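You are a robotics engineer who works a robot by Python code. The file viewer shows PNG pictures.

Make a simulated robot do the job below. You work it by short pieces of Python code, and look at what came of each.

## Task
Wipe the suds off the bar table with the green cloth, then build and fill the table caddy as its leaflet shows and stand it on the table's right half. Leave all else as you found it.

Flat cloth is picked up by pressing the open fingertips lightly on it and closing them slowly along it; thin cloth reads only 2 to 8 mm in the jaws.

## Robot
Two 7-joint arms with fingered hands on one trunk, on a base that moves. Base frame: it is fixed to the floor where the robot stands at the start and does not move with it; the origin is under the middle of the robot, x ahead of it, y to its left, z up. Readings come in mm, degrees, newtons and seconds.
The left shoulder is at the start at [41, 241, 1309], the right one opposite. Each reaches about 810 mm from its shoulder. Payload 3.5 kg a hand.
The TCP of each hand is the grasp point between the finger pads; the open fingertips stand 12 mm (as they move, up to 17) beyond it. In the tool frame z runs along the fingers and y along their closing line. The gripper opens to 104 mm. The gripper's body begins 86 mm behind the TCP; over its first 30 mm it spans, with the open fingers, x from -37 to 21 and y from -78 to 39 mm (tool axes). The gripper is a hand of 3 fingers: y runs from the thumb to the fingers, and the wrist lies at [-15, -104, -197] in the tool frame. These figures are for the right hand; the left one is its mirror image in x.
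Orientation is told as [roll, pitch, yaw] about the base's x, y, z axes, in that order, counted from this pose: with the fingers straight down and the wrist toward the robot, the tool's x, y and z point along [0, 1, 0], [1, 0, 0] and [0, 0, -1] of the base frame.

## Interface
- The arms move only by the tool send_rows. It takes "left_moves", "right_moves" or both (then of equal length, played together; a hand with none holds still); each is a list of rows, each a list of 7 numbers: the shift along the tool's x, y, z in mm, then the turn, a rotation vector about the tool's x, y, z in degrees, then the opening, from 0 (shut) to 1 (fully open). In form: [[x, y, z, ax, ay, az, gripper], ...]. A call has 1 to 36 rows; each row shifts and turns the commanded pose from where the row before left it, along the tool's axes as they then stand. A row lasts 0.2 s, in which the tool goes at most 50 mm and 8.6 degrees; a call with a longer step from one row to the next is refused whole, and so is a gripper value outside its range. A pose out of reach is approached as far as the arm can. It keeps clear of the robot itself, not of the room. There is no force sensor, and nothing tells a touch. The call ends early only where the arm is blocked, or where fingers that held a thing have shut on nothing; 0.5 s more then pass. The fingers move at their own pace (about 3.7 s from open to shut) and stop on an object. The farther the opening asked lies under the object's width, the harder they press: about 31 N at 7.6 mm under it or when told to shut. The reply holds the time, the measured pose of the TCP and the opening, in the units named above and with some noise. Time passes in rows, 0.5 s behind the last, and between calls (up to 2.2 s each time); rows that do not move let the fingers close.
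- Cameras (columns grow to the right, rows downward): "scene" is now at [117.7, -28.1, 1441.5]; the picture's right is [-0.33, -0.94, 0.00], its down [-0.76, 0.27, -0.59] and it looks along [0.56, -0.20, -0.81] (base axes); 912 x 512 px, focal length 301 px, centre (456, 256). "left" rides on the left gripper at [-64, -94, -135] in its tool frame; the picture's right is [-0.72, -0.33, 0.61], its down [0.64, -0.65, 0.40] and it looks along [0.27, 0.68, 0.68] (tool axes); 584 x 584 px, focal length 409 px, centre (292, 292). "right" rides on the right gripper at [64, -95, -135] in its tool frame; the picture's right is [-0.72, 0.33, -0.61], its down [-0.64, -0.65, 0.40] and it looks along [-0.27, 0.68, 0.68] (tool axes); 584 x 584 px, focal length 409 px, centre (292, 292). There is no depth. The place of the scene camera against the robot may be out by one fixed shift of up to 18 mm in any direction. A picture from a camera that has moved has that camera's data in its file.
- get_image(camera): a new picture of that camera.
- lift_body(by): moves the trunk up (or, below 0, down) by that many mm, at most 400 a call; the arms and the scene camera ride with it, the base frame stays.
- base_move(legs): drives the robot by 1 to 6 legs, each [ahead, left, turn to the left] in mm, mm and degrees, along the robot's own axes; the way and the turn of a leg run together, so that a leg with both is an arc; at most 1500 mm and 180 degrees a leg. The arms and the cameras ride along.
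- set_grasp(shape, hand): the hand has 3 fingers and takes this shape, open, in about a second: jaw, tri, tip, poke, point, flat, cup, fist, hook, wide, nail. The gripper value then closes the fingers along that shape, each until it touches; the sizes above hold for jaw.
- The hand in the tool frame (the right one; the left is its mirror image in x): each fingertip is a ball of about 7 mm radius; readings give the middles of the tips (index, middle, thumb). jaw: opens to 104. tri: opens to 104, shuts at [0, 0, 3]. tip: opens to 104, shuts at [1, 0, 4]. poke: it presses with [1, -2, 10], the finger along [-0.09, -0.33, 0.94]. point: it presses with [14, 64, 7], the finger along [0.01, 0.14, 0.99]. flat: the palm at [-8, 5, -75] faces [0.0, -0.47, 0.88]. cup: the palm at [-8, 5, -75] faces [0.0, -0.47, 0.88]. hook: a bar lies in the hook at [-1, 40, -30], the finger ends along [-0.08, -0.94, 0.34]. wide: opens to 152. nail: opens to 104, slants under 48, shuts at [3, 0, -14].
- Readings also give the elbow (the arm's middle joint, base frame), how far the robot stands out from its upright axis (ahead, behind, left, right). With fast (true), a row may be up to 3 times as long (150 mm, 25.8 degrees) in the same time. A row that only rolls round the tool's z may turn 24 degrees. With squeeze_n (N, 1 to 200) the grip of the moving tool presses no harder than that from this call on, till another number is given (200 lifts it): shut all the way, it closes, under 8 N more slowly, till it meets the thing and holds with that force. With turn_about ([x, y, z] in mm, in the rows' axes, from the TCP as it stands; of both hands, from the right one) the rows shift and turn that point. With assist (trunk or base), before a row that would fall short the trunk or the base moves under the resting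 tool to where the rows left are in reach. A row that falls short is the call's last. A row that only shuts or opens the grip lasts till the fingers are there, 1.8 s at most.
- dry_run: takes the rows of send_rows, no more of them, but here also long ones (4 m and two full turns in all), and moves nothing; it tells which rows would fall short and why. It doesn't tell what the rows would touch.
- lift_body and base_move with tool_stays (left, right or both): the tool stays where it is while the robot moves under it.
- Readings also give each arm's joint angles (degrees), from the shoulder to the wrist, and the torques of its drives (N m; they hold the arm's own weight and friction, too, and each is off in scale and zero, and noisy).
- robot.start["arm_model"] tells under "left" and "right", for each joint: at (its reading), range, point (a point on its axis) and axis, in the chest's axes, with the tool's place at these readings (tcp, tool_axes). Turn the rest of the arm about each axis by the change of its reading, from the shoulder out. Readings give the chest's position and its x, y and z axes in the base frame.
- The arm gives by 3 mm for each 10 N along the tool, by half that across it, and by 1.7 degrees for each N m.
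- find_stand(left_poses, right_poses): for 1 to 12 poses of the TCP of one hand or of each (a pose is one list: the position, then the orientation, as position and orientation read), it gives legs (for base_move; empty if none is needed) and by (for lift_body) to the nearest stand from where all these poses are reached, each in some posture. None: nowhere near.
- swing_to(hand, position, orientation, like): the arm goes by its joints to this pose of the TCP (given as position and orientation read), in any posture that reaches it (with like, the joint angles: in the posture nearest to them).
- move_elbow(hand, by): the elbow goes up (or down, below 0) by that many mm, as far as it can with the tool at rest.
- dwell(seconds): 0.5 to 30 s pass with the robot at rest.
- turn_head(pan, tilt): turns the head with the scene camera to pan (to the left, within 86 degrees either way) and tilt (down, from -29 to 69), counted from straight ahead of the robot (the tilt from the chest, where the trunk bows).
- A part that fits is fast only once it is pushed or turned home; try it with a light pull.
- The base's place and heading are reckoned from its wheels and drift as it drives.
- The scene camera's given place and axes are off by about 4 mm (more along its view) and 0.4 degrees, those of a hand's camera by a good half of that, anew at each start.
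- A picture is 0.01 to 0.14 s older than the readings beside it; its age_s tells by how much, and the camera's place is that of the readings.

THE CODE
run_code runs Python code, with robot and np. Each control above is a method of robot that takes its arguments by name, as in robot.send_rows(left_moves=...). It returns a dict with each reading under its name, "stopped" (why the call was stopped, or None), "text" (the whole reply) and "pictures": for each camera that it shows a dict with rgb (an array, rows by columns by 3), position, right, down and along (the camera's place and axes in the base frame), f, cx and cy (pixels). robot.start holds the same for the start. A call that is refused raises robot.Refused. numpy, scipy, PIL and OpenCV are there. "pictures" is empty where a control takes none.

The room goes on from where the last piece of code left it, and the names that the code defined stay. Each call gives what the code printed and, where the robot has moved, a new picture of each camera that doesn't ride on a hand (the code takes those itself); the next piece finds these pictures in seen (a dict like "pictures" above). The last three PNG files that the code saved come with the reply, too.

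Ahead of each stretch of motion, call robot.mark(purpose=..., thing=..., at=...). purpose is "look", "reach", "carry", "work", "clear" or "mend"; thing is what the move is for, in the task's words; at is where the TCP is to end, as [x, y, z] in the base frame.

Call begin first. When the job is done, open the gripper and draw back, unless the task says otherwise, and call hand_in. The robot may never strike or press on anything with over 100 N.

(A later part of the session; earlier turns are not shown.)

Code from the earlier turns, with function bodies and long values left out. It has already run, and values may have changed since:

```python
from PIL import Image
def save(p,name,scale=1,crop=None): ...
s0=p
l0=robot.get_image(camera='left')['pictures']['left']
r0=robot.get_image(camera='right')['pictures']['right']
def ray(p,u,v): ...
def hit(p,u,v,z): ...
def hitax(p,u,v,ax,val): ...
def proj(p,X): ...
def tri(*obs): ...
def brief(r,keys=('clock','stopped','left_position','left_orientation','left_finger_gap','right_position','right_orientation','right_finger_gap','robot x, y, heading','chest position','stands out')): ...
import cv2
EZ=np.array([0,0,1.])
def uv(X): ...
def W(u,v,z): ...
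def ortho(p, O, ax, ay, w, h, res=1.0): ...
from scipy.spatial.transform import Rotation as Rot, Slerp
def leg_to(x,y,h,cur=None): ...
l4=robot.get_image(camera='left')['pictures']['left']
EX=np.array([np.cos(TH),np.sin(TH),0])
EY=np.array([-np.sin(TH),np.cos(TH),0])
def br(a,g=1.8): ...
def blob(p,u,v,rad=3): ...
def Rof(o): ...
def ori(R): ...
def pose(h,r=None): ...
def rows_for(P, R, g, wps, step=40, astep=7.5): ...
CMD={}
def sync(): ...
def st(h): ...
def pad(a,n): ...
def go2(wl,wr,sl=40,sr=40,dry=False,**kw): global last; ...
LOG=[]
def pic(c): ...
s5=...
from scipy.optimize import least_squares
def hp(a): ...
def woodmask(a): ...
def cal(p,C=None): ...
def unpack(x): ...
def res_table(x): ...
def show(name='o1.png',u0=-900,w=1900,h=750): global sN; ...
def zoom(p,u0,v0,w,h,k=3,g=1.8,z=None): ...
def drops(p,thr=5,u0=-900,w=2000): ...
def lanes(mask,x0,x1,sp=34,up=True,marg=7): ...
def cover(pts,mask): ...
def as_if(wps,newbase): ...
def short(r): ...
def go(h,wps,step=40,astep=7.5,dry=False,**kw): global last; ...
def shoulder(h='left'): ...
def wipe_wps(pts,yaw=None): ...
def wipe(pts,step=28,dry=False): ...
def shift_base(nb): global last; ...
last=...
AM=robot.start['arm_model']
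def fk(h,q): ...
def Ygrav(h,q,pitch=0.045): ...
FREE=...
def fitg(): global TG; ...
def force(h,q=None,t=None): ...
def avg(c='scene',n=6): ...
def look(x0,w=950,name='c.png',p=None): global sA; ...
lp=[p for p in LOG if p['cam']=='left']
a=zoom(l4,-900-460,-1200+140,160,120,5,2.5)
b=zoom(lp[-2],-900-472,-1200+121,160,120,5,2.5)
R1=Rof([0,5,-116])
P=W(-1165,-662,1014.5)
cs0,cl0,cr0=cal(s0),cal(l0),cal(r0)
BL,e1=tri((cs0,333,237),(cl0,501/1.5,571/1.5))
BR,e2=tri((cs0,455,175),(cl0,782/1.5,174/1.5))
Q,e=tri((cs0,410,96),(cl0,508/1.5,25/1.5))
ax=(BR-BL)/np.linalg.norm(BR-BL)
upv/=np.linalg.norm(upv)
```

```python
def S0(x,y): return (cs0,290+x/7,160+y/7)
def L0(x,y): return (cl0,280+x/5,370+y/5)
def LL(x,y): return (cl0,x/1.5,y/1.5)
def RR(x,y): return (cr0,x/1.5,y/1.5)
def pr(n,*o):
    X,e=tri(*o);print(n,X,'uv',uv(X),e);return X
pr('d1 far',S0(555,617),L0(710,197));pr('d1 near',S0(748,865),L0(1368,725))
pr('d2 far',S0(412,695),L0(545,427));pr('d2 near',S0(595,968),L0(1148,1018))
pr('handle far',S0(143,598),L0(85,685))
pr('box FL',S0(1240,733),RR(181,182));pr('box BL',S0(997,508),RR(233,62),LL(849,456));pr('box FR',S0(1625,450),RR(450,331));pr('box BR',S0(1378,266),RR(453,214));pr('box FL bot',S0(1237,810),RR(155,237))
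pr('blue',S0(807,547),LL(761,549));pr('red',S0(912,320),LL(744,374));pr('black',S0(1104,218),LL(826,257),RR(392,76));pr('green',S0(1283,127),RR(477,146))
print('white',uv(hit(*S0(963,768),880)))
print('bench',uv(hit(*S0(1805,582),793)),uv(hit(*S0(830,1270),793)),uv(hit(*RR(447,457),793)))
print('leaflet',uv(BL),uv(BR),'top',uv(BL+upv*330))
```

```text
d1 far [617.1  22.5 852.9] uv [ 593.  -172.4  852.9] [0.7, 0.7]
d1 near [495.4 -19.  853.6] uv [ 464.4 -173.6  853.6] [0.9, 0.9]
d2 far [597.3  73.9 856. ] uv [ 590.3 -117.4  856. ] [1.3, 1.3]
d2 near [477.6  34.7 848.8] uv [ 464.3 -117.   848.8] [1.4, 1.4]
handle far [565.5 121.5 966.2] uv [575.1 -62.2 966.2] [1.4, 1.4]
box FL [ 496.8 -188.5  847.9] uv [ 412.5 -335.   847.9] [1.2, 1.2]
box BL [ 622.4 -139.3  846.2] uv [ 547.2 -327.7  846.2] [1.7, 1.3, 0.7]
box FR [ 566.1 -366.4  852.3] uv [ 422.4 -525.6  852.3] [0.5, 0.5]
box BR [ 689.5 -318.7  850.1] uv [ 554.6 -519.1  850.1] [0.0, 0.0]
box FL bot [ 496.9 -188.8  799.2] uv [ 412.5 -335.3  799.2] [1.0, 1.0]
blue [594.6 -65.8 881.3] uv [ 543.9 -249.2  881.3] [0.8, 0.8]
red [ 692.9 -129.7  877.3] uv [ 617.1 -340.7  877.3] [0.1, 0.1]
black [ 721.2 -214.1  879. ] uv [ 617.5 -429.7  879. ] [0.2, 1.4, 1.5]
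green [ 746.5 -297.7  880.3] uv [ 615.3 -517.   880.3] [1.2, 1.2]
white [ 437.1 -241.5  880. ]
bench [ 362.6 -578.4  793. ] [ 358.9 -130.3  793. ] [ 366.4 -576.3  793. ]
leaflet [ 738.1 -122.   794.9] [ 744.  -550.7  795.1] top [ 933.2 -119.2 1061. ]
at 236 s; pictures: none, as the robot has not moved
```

```python
c5=cal(s5)
print('pack',uv(hit(c5,201,429,0)),uv(hit(c5,214,398,0)),[uv(hit(c5,102.5,400,z)) for z in (0,200,300,400)],[uv(hit(cs0,601,426,z)) for z in (0,200,300,400)],[uv(hit(cs0,615,403,z)) for z in (0,200)],[uv(hit(cs0,676,377,z)) for z in (300,450,600)])
print('stool ring',[uv(hit(c5,255,428,z)) for z in (0,250)],'seat',uv(hit(c5,165,377,700)),uv(hit(c5,139,360,700)))
def ik(h,P,R,q0,base=None,chest=None,wq=0.02):
    if base is None: C=np.array(last['chest axes']).T;c=np.array(last['chest position'])
    else:
        C=Rot.from_euler('ZY',[base[2],2.6],degrees=True).as_matrix();c=np.array([base[0],base[1],0])+C[:,0]*17;c[2]=chest
    lim=np.array(AM[h]['range']);mid=lim.mean(1);hw=(lim[:,1]-lim[:,0])/2
    def f(q):
        Ps,As,T,Rt=fk(h,q);return np.r_[C@T+c-P,np.degrees(Rot.from_matrix(R.T@C@Rt).as_rotvec())*3,((q-mid)/hw)**3*1.0]
    s=least_squares(f,np.clip(q0,lim[:,0]+1,lim[:,1]-1),bounds=(lim[:,0],lim[:,1]))
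    return s.x,np.linalg.norm(s.fun[:6]),C@fk(h,s.x)[0][3]+c
A0=18.3
tasks={'d1':(505,-173,843,90),'d2':(505,-117,843,90),'d2up':(505,-117,920,90),'p1':(465,-457,840,90),'p2':(465,-397,840,90),'h':(528,-61,950,90),'hup':(528,-61,1050,90),'hp':(485,-427,945,0),
'blue':(544,-249,868,-45),'bluep':(515,-367,873,-45),'green':(615,-517,868,45),'greenp':(515,-487,873,45),'black':(617,-430,868,45),'blackp':(455,-427,873,90),'red':(617,-341,868,-45),'redp':(455,-487,873,-45),'white':(437,-241,868,45),'whitep':(455,-367,873,45)}
for bu,bv,bh in [(70,-200,0),(70,-230,15)]:
    nb=[*W(bu,bv,0)[:2],A0+bh];print(bu,bv,bh)
    for k,(u,v,z,y) in tasks.items():
        q,e,el=ik('right',W(u,v,z),Rof([0,0,A0+y]),[20,40,30,100,30,-60,20],nb,1320);print('  ',k,q.round(0),round(e,1),uv(el).round(0))
```

```text
pack [-227.6 -673.6    0. ] [-213.3 -811.     0. ] [array([ 337.2, -797.8,    0. ]), array([ 115.2, -739.7,  200. ]), array([   4.2, -710.6,  300. ]), array([-106.8, -681.6,  400. ])] [array([-121.5, -653.8,    0. ]), array([ -89.9, -571.7,  200. ]), array([ -74.1, -530.6,  300. ]), array([ -58.2, -489.6,  400. ])] [array([-104.1, -775.4,    0. ]), array([ -74.9, -676.2,  200. ])] [array([-142.2, -874.6,  300. ]), array([-109.4, -767.3,  450. ]), array([ -76.7, -660.1,  600. ])]
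stool ring [array([-479.2, -679.5,    0. ]), array([-628.4, -625.5,  250. ])] seat [-572.5 -658.8  700. ] [-459.7 -709.2  700. ]
70 -200 0
   d1 [ 48.  10. -70.  63.  76. -53. -53.] 0.0 [ 329. -468. 1115.]
   d2 [ 51.   1. -74.  53.  78. -49. -52.] 0.0 [ 339. -417. 1126.]
   d2up [ 58.   7. -76.  70.  76. -55. -38.] 0.0 [ 360. -448. 1152.]
   p1 [ 31.  46. -49.  79.  92. -63. -81.] 0.0 [ 229. -644. 1130.]
   p2 [ 33.  42. -54.  83.  87. -60. -72.] 0.0 [ 244. -625. 1122.]
   h [ 65.  -5. -78.  54.  83. -55. -41.] 0.0 [ 374. -385. 1187.]
   hup [ 76.  -2. -79.  65.  88. -60. -30.] 0.0 [ 397. -404. 1240.]
   hp [ 39.  56. -66. 123.  21. -71.  69.] 0.0 [ 230. -676. 1173.]
   blue [ 52.   4. -82.  72.  16. -97. 114.] 0.0 [ 339. -431. 1124.]
   bluep [ 14.   4. -30.  96. -27. -94.  71.] 0.0 [ 192. -445. 1028.]
   green [ 40.  36. -36.  57.  76. -54. -52.] 0.0 [ 280. -603. 1130.]
   greenp [ 24.  53. -42.  92.  71. -44. -27.] 0.0 [ 200. -669. 1143.]
   black [ 42.  33. -47.  65.  70. -48. -34.] 0.0 [ 291. -587. 1127.]
   blackp [ 33.  50. -53.  90.  91. -61. -71.] 0.0 [ 230. -655. 1145.]
   red [ 52.  11. -73.  64.  14. -85. 100.] 0.0 [ 343. -473. 1132.]
   redp [ -3.  12. -12. 114. -21. -87.  58.] 0.0 [ 105. -498. 1022.]
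   white [ 29.  30. -65. 109.  22. -57.  23.] 0.0 [ 238. -570. 1078.]
   whitep [ 24.  48. -54. 110.  40. -47.   7.] 0.0 [ 201. -650. 1122.]
70 -230 15
   d1 [ 40.  25. -63.  80.  67. -50. -38.] 0.0 [ 372. -507. 1102.]
   d2 [ 45.  16. -67.  71.  66. -48. -35.] 0.0 [ 384. -457. 1107.]
   d2up [ 52.  22. -70.  85.  66. -54. -23.] 0.0 [ 410. -478. 1138.]
   p1 [  2.  58. -27.  95.  91. -54. -74.] 0.0 [ 256. -687. 1148.]
   p2 [ 12.  56. -40.  98.  84. -50. -62.] 0.0 [ 281. -669. 1140.]
   h [ 61.  12. -73.  72.  72. -54. -24.] 0.0 [ 429. -420. 1168.]
   hup [ 73.  15. -75.  81.  79. -60. -15.] 0.0 [ 456. -431. 1227.]
   hp [ 20.  69. -54. 135.  14. -75.  84.] 0.0 [ 293. -702. 1199.]
   blue [  21.   -3.  -33.   84.  -30. -101.   86.] 0.0 [ 272. -392. 1041.]
   bluep [  3.   1. -16. 107. -34. -95.  69.] 0.0 [ 195. -445. 1017.]
   green [ 13.  52. -19.  79.  76. -47. -38.] 0.0 [ 287. -661. 1135.]
   greenp [ 13.  76. -51. 106.  59. -21.   4.] 0.0 [ 277. -721. 1229.]
   black [ 25.  52. -40.  85.  65. -41. -16.] 0.0 [ 320. -647. 1143.]
   blackp [  7.  64. -34. 105.  89. -49. -63.] 0.0 [ 269. -698. 1172.]
   red [ 24.   6. -23.  81. -23. -92.  78.] 0.0 [ 304. -439. 1049.]
   redp [-17.  10.  -1. 124. -24. -88.  63.] 0.0 [ 111. -521. 1029.]
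   white [ 20.  39. -59. 117.  12. -60.  38.] 0.0 [ 296. -594. 1083.]
   whitep [ 12.  62. -52. 121.  23. -42.  35.] 0.0 [ 277. -689. 1164.]
at 236 s; pictures: none, as the robot has not moved
```

```python
def rb(x,y,z):
    bx,by,bh=last['robot x, y, heading'];return Rot.from_euler('z',bh,degrees=True).apply([x,y,z])+[bx,by,0]
robot.mark(purpose='clear',thing='green cloth',at=list(rb(420,300,1140)))
bh=last['robot x, y, heading'][2]
last=robot.swing_to(hand='left',position=rb(420,300,1140).tolist(),orientation=[0,-15,bh-10],like=[5,52,-21,136,44,-76,26]);print(last['stopped']);sync();st('left')
FREE.append(('left',last['left_joint angles'],last['left_joint torques']))
m1=[*W(-1000,-60,0)[:2],-20];m2=[*W(-130,-230,0)[:2],25]
l1=leg_to(*m1);l2=leg_to(*m2,cur=m1);print(l1,l2)
robot.mark(purpose='reach',thing='cross divider of the table caddy',at=list(W(505,-200,850)))
last=robot.base_move(legs=[l1,l2]);brief(last)
last=robot.turn_head(pan=-20,tilt=50);sync()
s10=avg();save({'rgb':br(s10['rgb'],1.3)},'s.png',2)
```

```text
None
left t 238.9 uv [-1307.4  -739.3  1139.3] ori [  -0.1  -14.9 -109. ] err [0. 0. 0.] [0. 0. 0.] gap 82.0 elbow [-958.6 -529.1 1214.6] 
   q [7.0, 64.8, -2.1, 138.1, 43.9, -67.8, 37.6] tau [6.44, 6.56, 5.5, 1.58, -0.43, 0.51, -0.03]
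[-90.55169971241135, 444.3862610678871, 78.80000000000001] [906.5382289904579, 75.22535165826581, 45.0]
clock 247.3
stopped None
left_position [212.5, 180.6, 1139.5]
left_orientation [0.0, -14.8, 14.2]
left_finger_gap 82.0
right_position [476.9, -439.4, 1140.4]
right_orientation [-0.1, -14.9, 23.9]
right_finger_gap 103.8
robot x, y, heading [-53.5, -263.8, 24.2]
chest position [-38.0, -257.9, 1342.0]
stands out [488.0, 240.0, 590.0, 562.0]
at 249 s; pictures: scene, s.png
```

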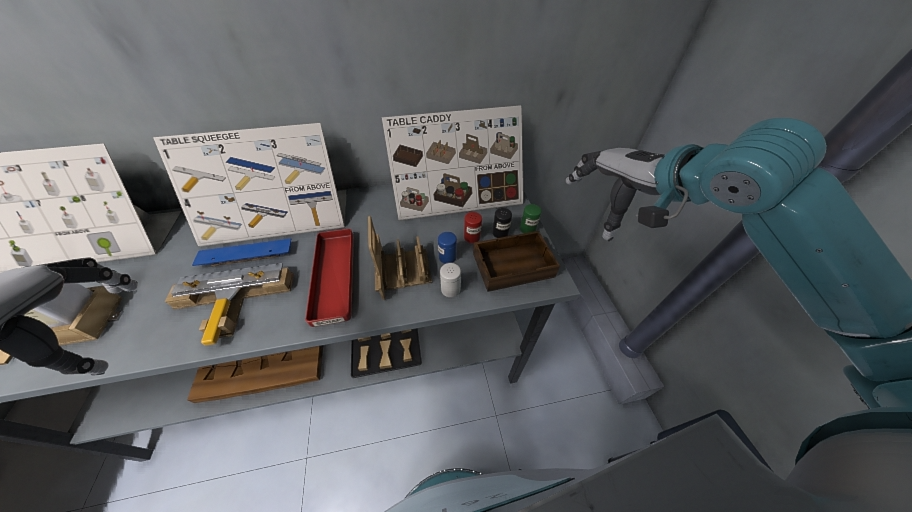

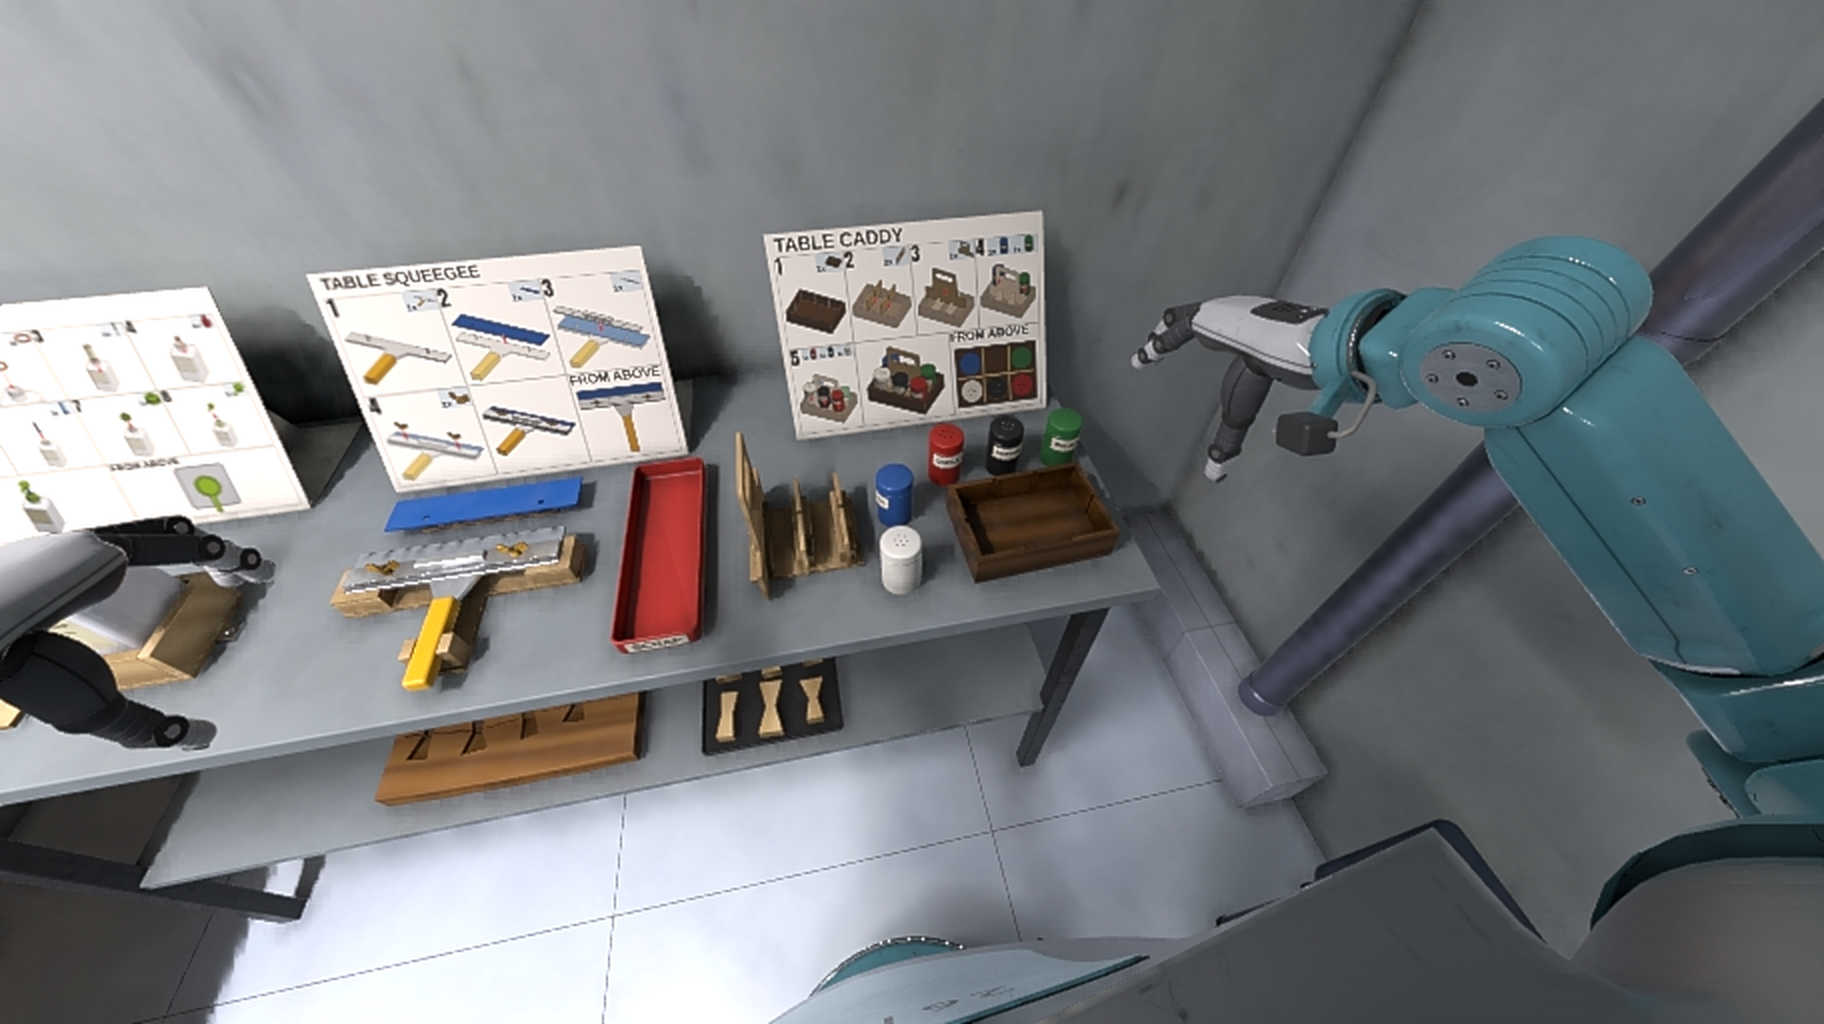

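```python
REF={'blue':[543.9,-249.2,880],'red':[617.1,-340.7,880],'black':[617.5,-429.7,880],'green':[615.3,-517,880],'white':[437.1,-241.5,880],'BL':[738.1,-122,795],'BR':[744,-550.7,795],'corner':[364,-577,795]}
def reloc(p,px):
    global EX,EY,OR,A0
    A=np.array([REF[k][:2] for k in px]);B=np.array([hit(cal(p),*px[k],REF[k][2])[:2] for k in px])
    a,b=A-A.mean(0),B-B.mean(0);th=np.arctan2((a[:,0]*b[:,1]-a[:,1]*b[:,0]).sum(),(a*b).sum())
    EX=np.array([np.cos(th),np.sin(th),0]);EY=np.array([-np.sin(th),np.cos(th),0]);OR=np.r_[B.mean(0),0]-EX*A[:,0].mean()-EY*A[:,1].mean();A0=np.degrees(th)
    print('A0',A0,OR,(uv(np.c_[B,np.zeros(len(B))])[:,:2]-A).round(1).tolist())
TABLE_FRAME=(EX.copy(),EY.copy())
def uv(X): X=np.array(X,float)-OR;return np.stack([X@EX,X@EY,X[...,2]],-1)
def duv(X): X=np.array(X,float);return np.stack([X@EX,X@EY,X[...,2]],-1)
def W(u,v,z): return OR+EX*u+EY*v+EZ*z
reloc(s10,{'blue':(447.5,238.5),'red':(473,217.5),'black':(503,213.5),'green':(533,209.5),'white':(450.5,271),'BL':(398,220),'BR':(523.5,204),'corner':(580.5,294)})
def st(h):
    P,R=pose(h);c=CMD[h];o=np.array(last[h+'_orientation'])-[0,0,A0]
    print(h,'t',last['clock'],'uv',uv(P),'ori',o,'err',duv(P-c[0]),duv(np.degrees(Rot.from_matrix(R@c[1].T).as_rotvec())),'gap',last[h+'_finger_gap'],'F',force(h),'elbow',uv(last[h+'_elbow']),'\n   q',last[h+'_joint angles'],'tau',last[h+'_joint torques'],'tips',last[h+'_fingertips'])
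def force(h,q=None,t=None):
    q=q or last[h+'_joint angles'];t=t or last[h+'_joint torques'];C=np.array(last['chest axes']).T
    Ps,As,T,R=fk(h,q);J=np.cross(As,(T-Ps)/1000);w=np.array([1/.7]*4+[1/.15]*3)
    return duv(C@-np.linalg.lstsq(J*w[:,None],(t-Ygrav(h,q,-C[2,0])@TG)*w,rcond=None)[0])
print(uv([*last['robot x, y, heading'][:2],0]))
nb=[*W(75,-225,0)[:2],A0+10];lg=leg_to(*nb);print(lg)
if 100<lg[0]<300:
    last=robot.base_move(legs=[lg]);brief(last);sync()
    s11=avg();r11=pic('right');save({'rgb':br(s11['rgb'],1.4)},'s.png',5,(280,140,660,400));save(r11,'h.png',1.5)
```

```text
A0 14.90563801611739 [ 29.2 -77.5   0. ] [[3.4, -4.0], [-1.3, 1.8], [-1.0, 1.4], [1.9, -3.0], [0.4, -0.9], [0.8, 2.3], [-3.6, 2.8], [-0.6, -0.3]]
[-127.7 -158.7    0. ]
[188.74422860588126, -99.30260052495782, 0.7056380161174047]
clock 251.0
stopped None
left_position [424.3, 171.4, 1140.3]
left_orientation [0.0, -14.9, 14.6]
left_finger_gap 82.0
right_position [693.7, -446.6, 1139.4]
right_orientation [-0.1, -15.0, 24.1]
right_finger_gap 103.8
robot x, y, heading [165.9, -274.5, 24.7]
chest position [178.3, -268.1, 1342.1]
stands out [487.0, 240.0, 591.0, 562.0]
at 251 s; pictures: scene, s.png, h.png
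```

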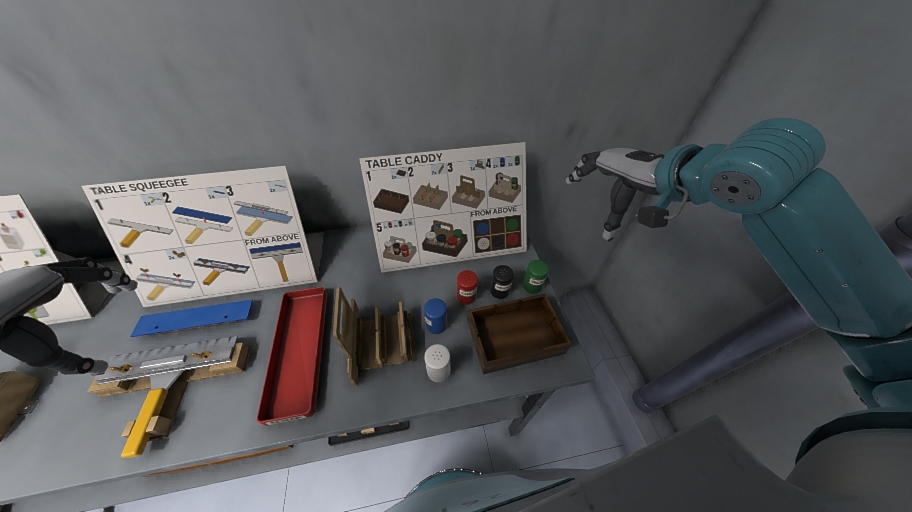

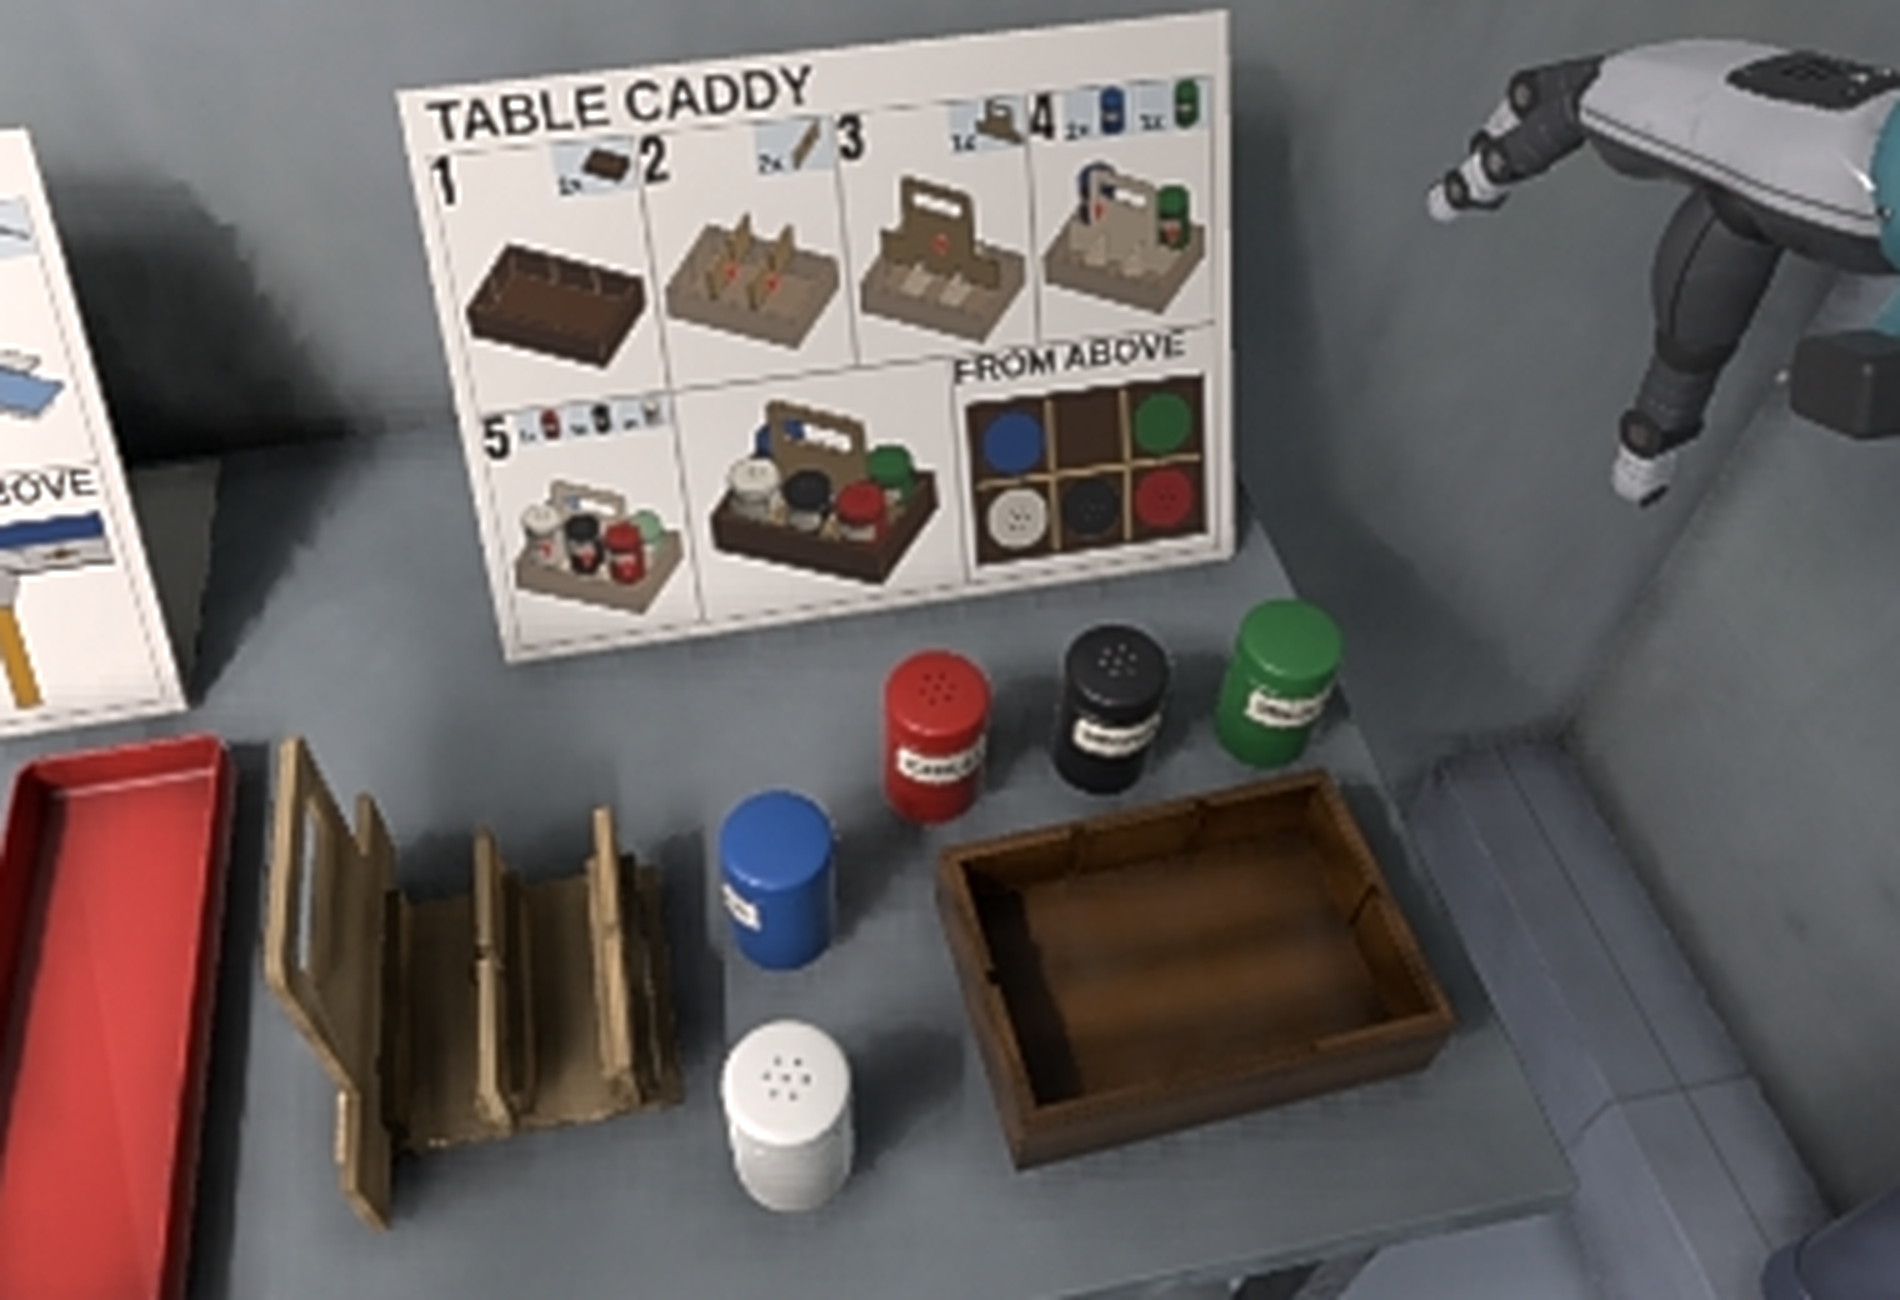

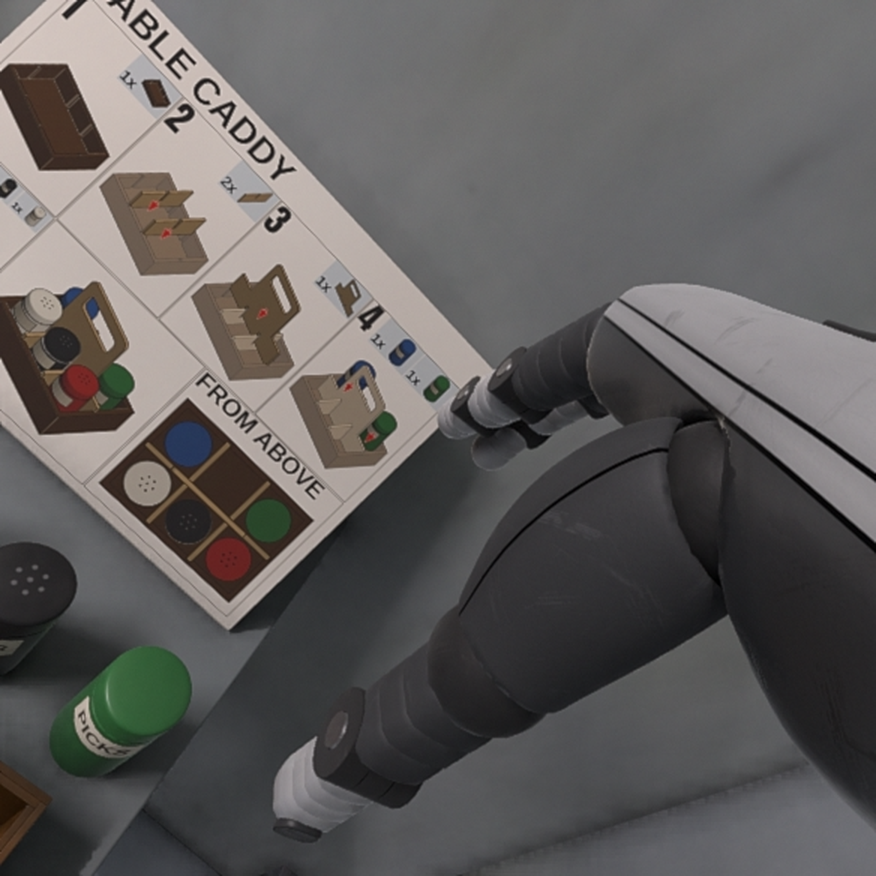

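```python
def S11(x,y): return (280+x/5,140+y/5)
reloc(s11,{'blue':S11(776,838),'red':S11(937,689),'black':S11(1118,660),'green':S11(1291,635),'white':S11(786,1078),'BL':S11(507,663),'BR':S11(1232,557),'corner':S11(1520,1185)})
def RB(yaw,pitch=0,roll=0): return Rof([roll,pitch,A0+yaw])
print(uv(pose('right')[0]))
w1=[(W(470,-450,985),RB(65),0.6)];w2=[(W(505,-176,925),RB(90),0.3)]
t=go('right',w1+w2,35,dry=True);print(t)
if t.startswith('every'):
    robot.mark(purpose='reach',thing='first cross divider',at=list(W(505,-173,843)))
    go('right',w1,35);st('right');r12=avg('right',4);s12=pic('scene');FREE.append(('right',last['right_joint angles'],last['right_joint torques']))
    go('right',w2,35);st('right');r13=avg('right',4);s13=avg('scene',4);FREE.append(('right',last['right_joint angles'],last['right_joint torques']))
    save({'rgb':br(r12['rgb'],1.5)},'h1.png',2.5);save({'rgb':br(r13['rgb'],1.5)},'h2.png',2.5)
```

```text
A0 14.12342932210372 [ 33.  -65.6   0. ] [[1.8, -6.8], [-2.4, -1.7], [0.0, -3.5], [3.3, -5.1], [-1.2, -5.4], [-5.9, -0.1], [-2.2, 3.4], [6.7, 19.2]]
[ 547.7 -530.7 1139.4]
every row is in reach n=17
right t 253.1 uv [ 470.5 -450.3  984.4] ori [-0.2  0.  65.4] err [ 0.5 -0.3 -0.6] [-0.1 -0.2  0.4] gap 59.8 F [0.2 0.1 0.3] elbow [ 210.3 -708.7 1172.6] 
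   q [-3.5, 57.1, -7.2, 120.4, 72.1, -62.3, -29.6] tau [4.19, 8.34, 4.9, 2.55, 0.47, 0.53, 0.14] tips [[6.5, 38.0, 4.4], [-10.8, 38.3, 3.1], [-0.8, -36.0, 3.8]]
right t 255.6 uv [ 506.4 -177.8  926.2] ori [-0.1  0.  90.2] err [ 1.4 -1.8  1.2] [ 0.  -0.1  0.2] gap 30.0 F [ 0.5 -0.9  2.5] elbow [ 333.9 -486.8 1096.3] 
   q [34.1, 14.7, -43.5, 86.1, 55.1, -71.2, -40.7] tau [9.81, -1.43, 2.88, 3.64, 0.55, 0.31, 0.06] tips [[5.5, 21.8, 3.4], [-10.6, 23.6, 3.6], [0.0, -23.4, 2.6]]
at 256 s; pictures: scene, h1.png, h2.png
```

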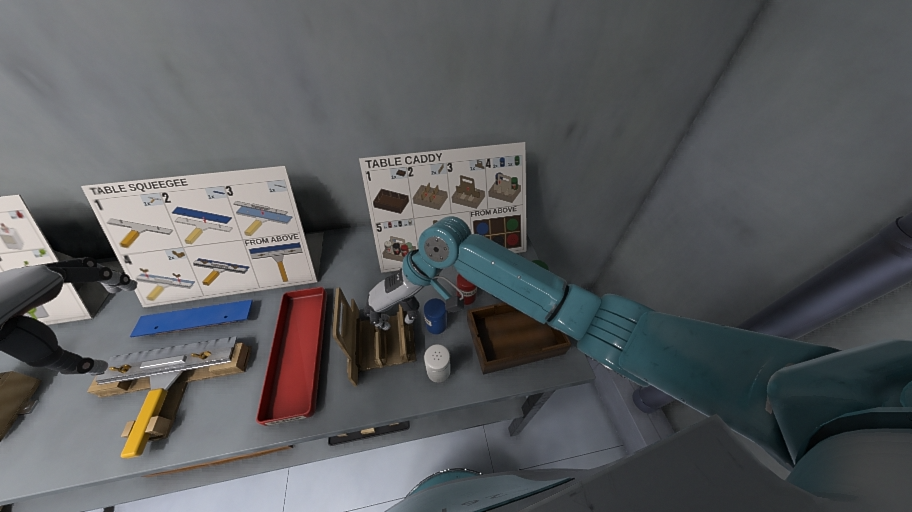

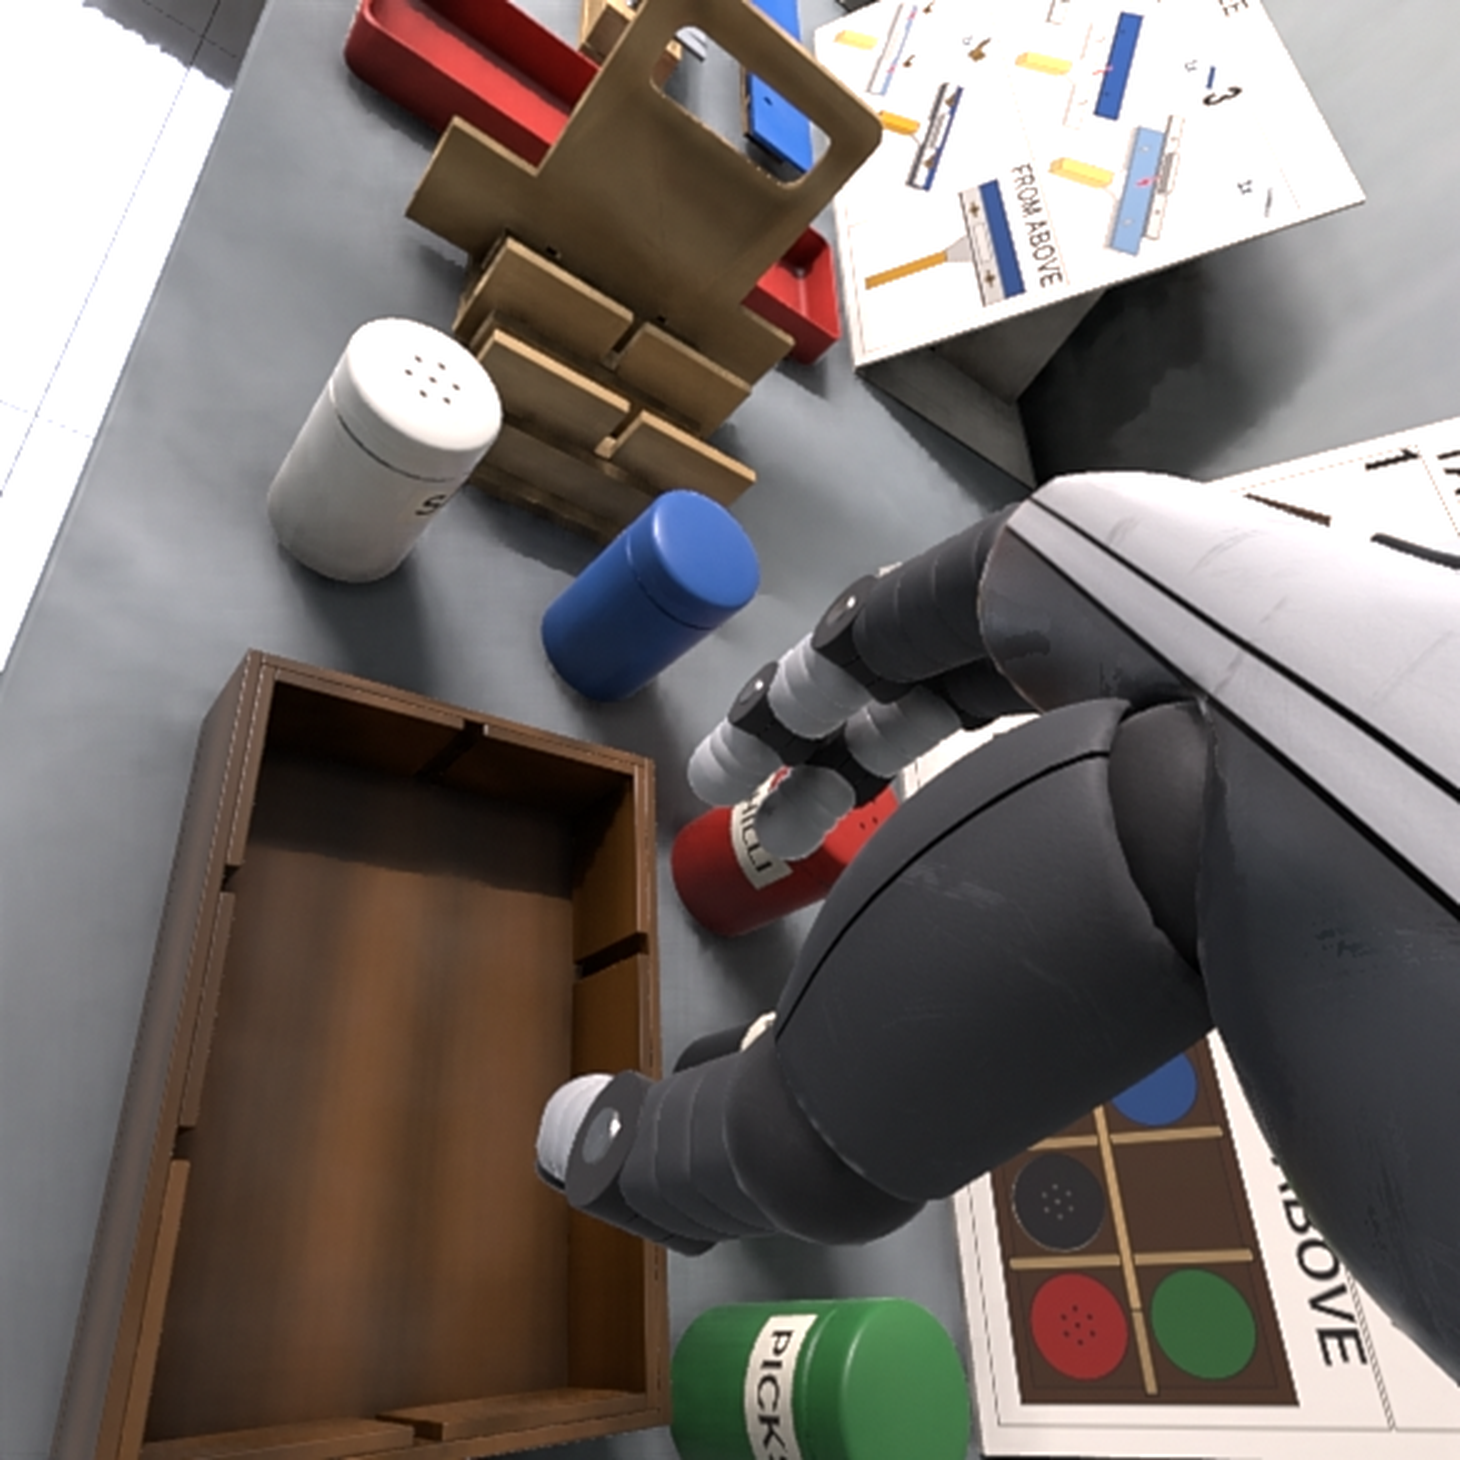

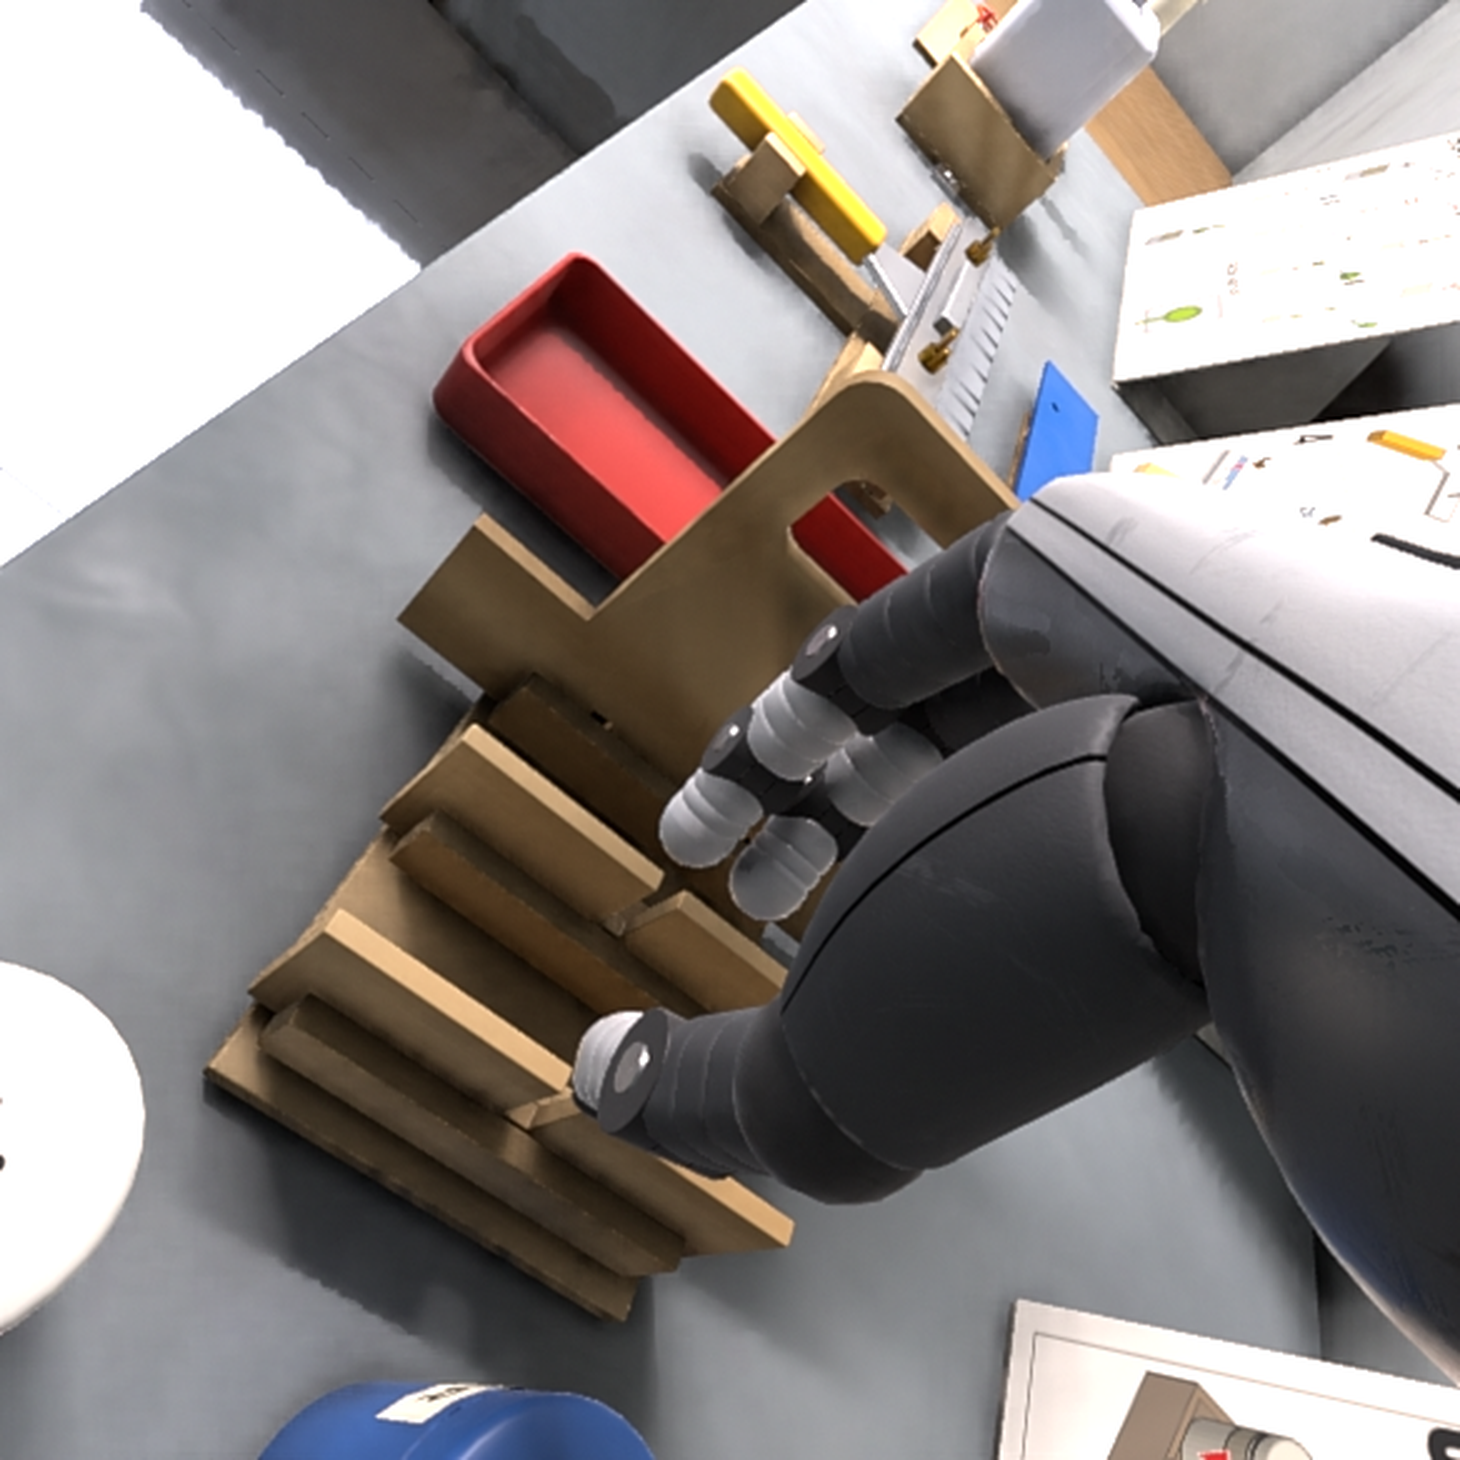

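```python
reloc(s11,{'blue':S11(776,838),'red':S11(937,689),'black':S11(1118,660),'green':S11(1291,635),'white':S11(786,1078),'BL':S11(507,663),'BR':S11(1232,557)})
def gam(a,g=1.0): return (255*np.clip(np.asarray(a,float)*g/255,0,1)**0.6).astype(np.uint8)
def tiles(items,name='c.png',half=15,k=12,cols=5,g=1.2):
    # items: (pic,u,v,label); the cross marks (u,v); ticks each 5 px
    T=[]
    for p,u,v,lab in items:
        X,Y=np.meshgrid((np.arange(2*half*k)+.5)/k-half+u-.5,(np.arange(2*half*k)+.5)/k-half+v-.5)
        t=cv2.remap(np.asarray(p['rgb'],np.float32),X.astype(np.float32),Y.astype(np.float32),cv2.INTER_CUBIC)
        t=gam(t,min(3,230/max(1,np.percentile(t,98)))).copy();c=half*k
        for i in range(-half,half+1,5):
            for j in range(-half,half+1,5): cv2.circle(t,(c+i*k,c+j*k),1,(0,255,255),-1)
        cv2.drawMarker(t,(c,c),(255,0,0),cv2.MARKER_CROSS,12,1);cv2.putText(t,lab,(4,16),0,0.55,(255,255,0),1);t[-1]=255;t[:,-1]=255;T.append(t)
    while len(T)%cols: T.append(T[0]*0)
    Image.fromarray(np.vstack([np.hstack(T[i:i+cols]) for i in range(0,len(T),cols)])).save(name)
PT={'hb':[(405,214),(398,620)],'hs':[(455,116),(484,513)],'hi':[(538,177),(589,621)],'d2n':[(510,236),(476,724)],'d1n':[(497,330),(338,908)],'d1f':[(754,482),(789,1247)],'d2s':[(647,322),(684,890)],'sq':[(856,368),None],'hole':[(768,101),(1055,407)],'d1slot':[(607,459),(527,1129)]}
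it=[]
for k,(a,b) in PT.items():
    if b: it+=[(r12,a[0]/2.5,a[1]/2.5,k+' 12'),(r13,b[0]/2.5,b[1]/2.5,k+' 13')];pr(k,(cal(r12),a[0]/2.5,a[1]/2.5),(cal(r13),b[0]/2.5,b[1]/2.5));pr('   raw',(r12,a[0]/2.5,a[1]/2.5),(r13,b[0]/2.5,b[1]/2.5))
tiles(it,cols=6,k=10)
it=[]
for p in (r11,r12,r13):
    P,R=pose('right',p['state'])
    for i,t in enumerate(p['state']['right_fingertips']):
        X=P+R@t;it.append((p,*proj(p,X),'raw tip%d'%i));print(proj(p,X),proj(cal(p),X),7*p['f']/((X-p['position'])@p['along']))
tiles(it,'h1.png',half=30,k=6,cols=3)
```

```text
A0 15.007370552149547 [ 29.9 -79.1   0. ] [[4.2, -3.0], [-1.2, 1.0], [-0.3, -0.8], [1.7, -2.3], [1.4, 0.1], [-1.4, 0.8], [-4.3, 4.2]]
hb [470.6 -27.7 803.5] uv [438.9 -64.5 803.5] [0.1, 0.1]
   raw [467.6 -32.8 808. ] uv [434.7 -68.7 808. ] [1.1, 1.1]
hs [468.7 -21.8 853.9] uv [438.6 -58.3 853.9] [0.6, 0.6]
   raw [465.3 -25.4 857.7] uv [434.4 -60.9 857.7] [0.6, 0.6]
hi [507.9 -16.6 854.6] uv [477.9 -63.4 854.6] [0.6, 0.6]
   raw [505.  -21.  859.1] uv [473.9 -66.9 859.1] [0.8, 0.8]
d2n [513.  -68.5 855.8] uv [ 469.3 -114.9  855.8] [0.1, 0.1]
   raw [510.2 -74.3 861.5] uv [ 465.1 -119.8  861.5] [1.3, 1.3]
d1n [ 527.7 -122.3  855. ] uv [ 469.6 -170.7  855. ] [0.5, 0.5]
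   raw [ 525.  -128.9  861.6] uv [ 465.3 -176.3  861.6] [0.9, 0.9]
d1f [652.3 -92.4 853.8] uv [ 597.7 -174.1  853.8] [0.6, 0.6]
   raw [ 648.4 -101.   862.8] uv [ 591.7 -181.3  862.8] [2.0, 2.0]
d2s [577.9 -49.7 854.3] uv [ 536.9 -113.5  854.3] [0.4, 0.4]
   raw [575.  -57.3 861.7] uv [ 532.1 -120.1  861.7] [1.1, 1.1]
hole [ 506.8 -693.3 1205.3] uv [ 301.6 -716.8 1205.3] [10.6, 10.6]
   raw [ 505.3 -671.2 1204.1] uv [ 305.8 -695.  1204.1] [11.2, 11.2]
d1slot [ 594.1 -108.6  826.5] uv [ 537.3 -174.6  826.5] [0.2, 0.2]
   raw [ 591.2 -116.3  834.5] uv [ 532.5 -181.3  834.5] [1.7, 1.7]
[305.3 280.3] [306.1 278.1] 13.432459300240177
[326.3 300.3] [328.2 299.2] 13.037772580767777
[211.6 517. ] [206.2 532.3] 21.355668683345016
[291.7 304.9] [292.  303.8] 14.310826360608031
[318.4 325.5] [320.1 325.4] 14.034487023128344
[240.9 451.8] [238.2 460.7] 18.95989156267657
[282.1 332.3] [281.9 332.6] 15.039718709739772
[307.5 350.4] [308.7 351.7] 14.603830440675639
[254.  423.1] [252.2 429.5] 17.862682450151734
at 256 s; pictures: c.png, h1.png
```

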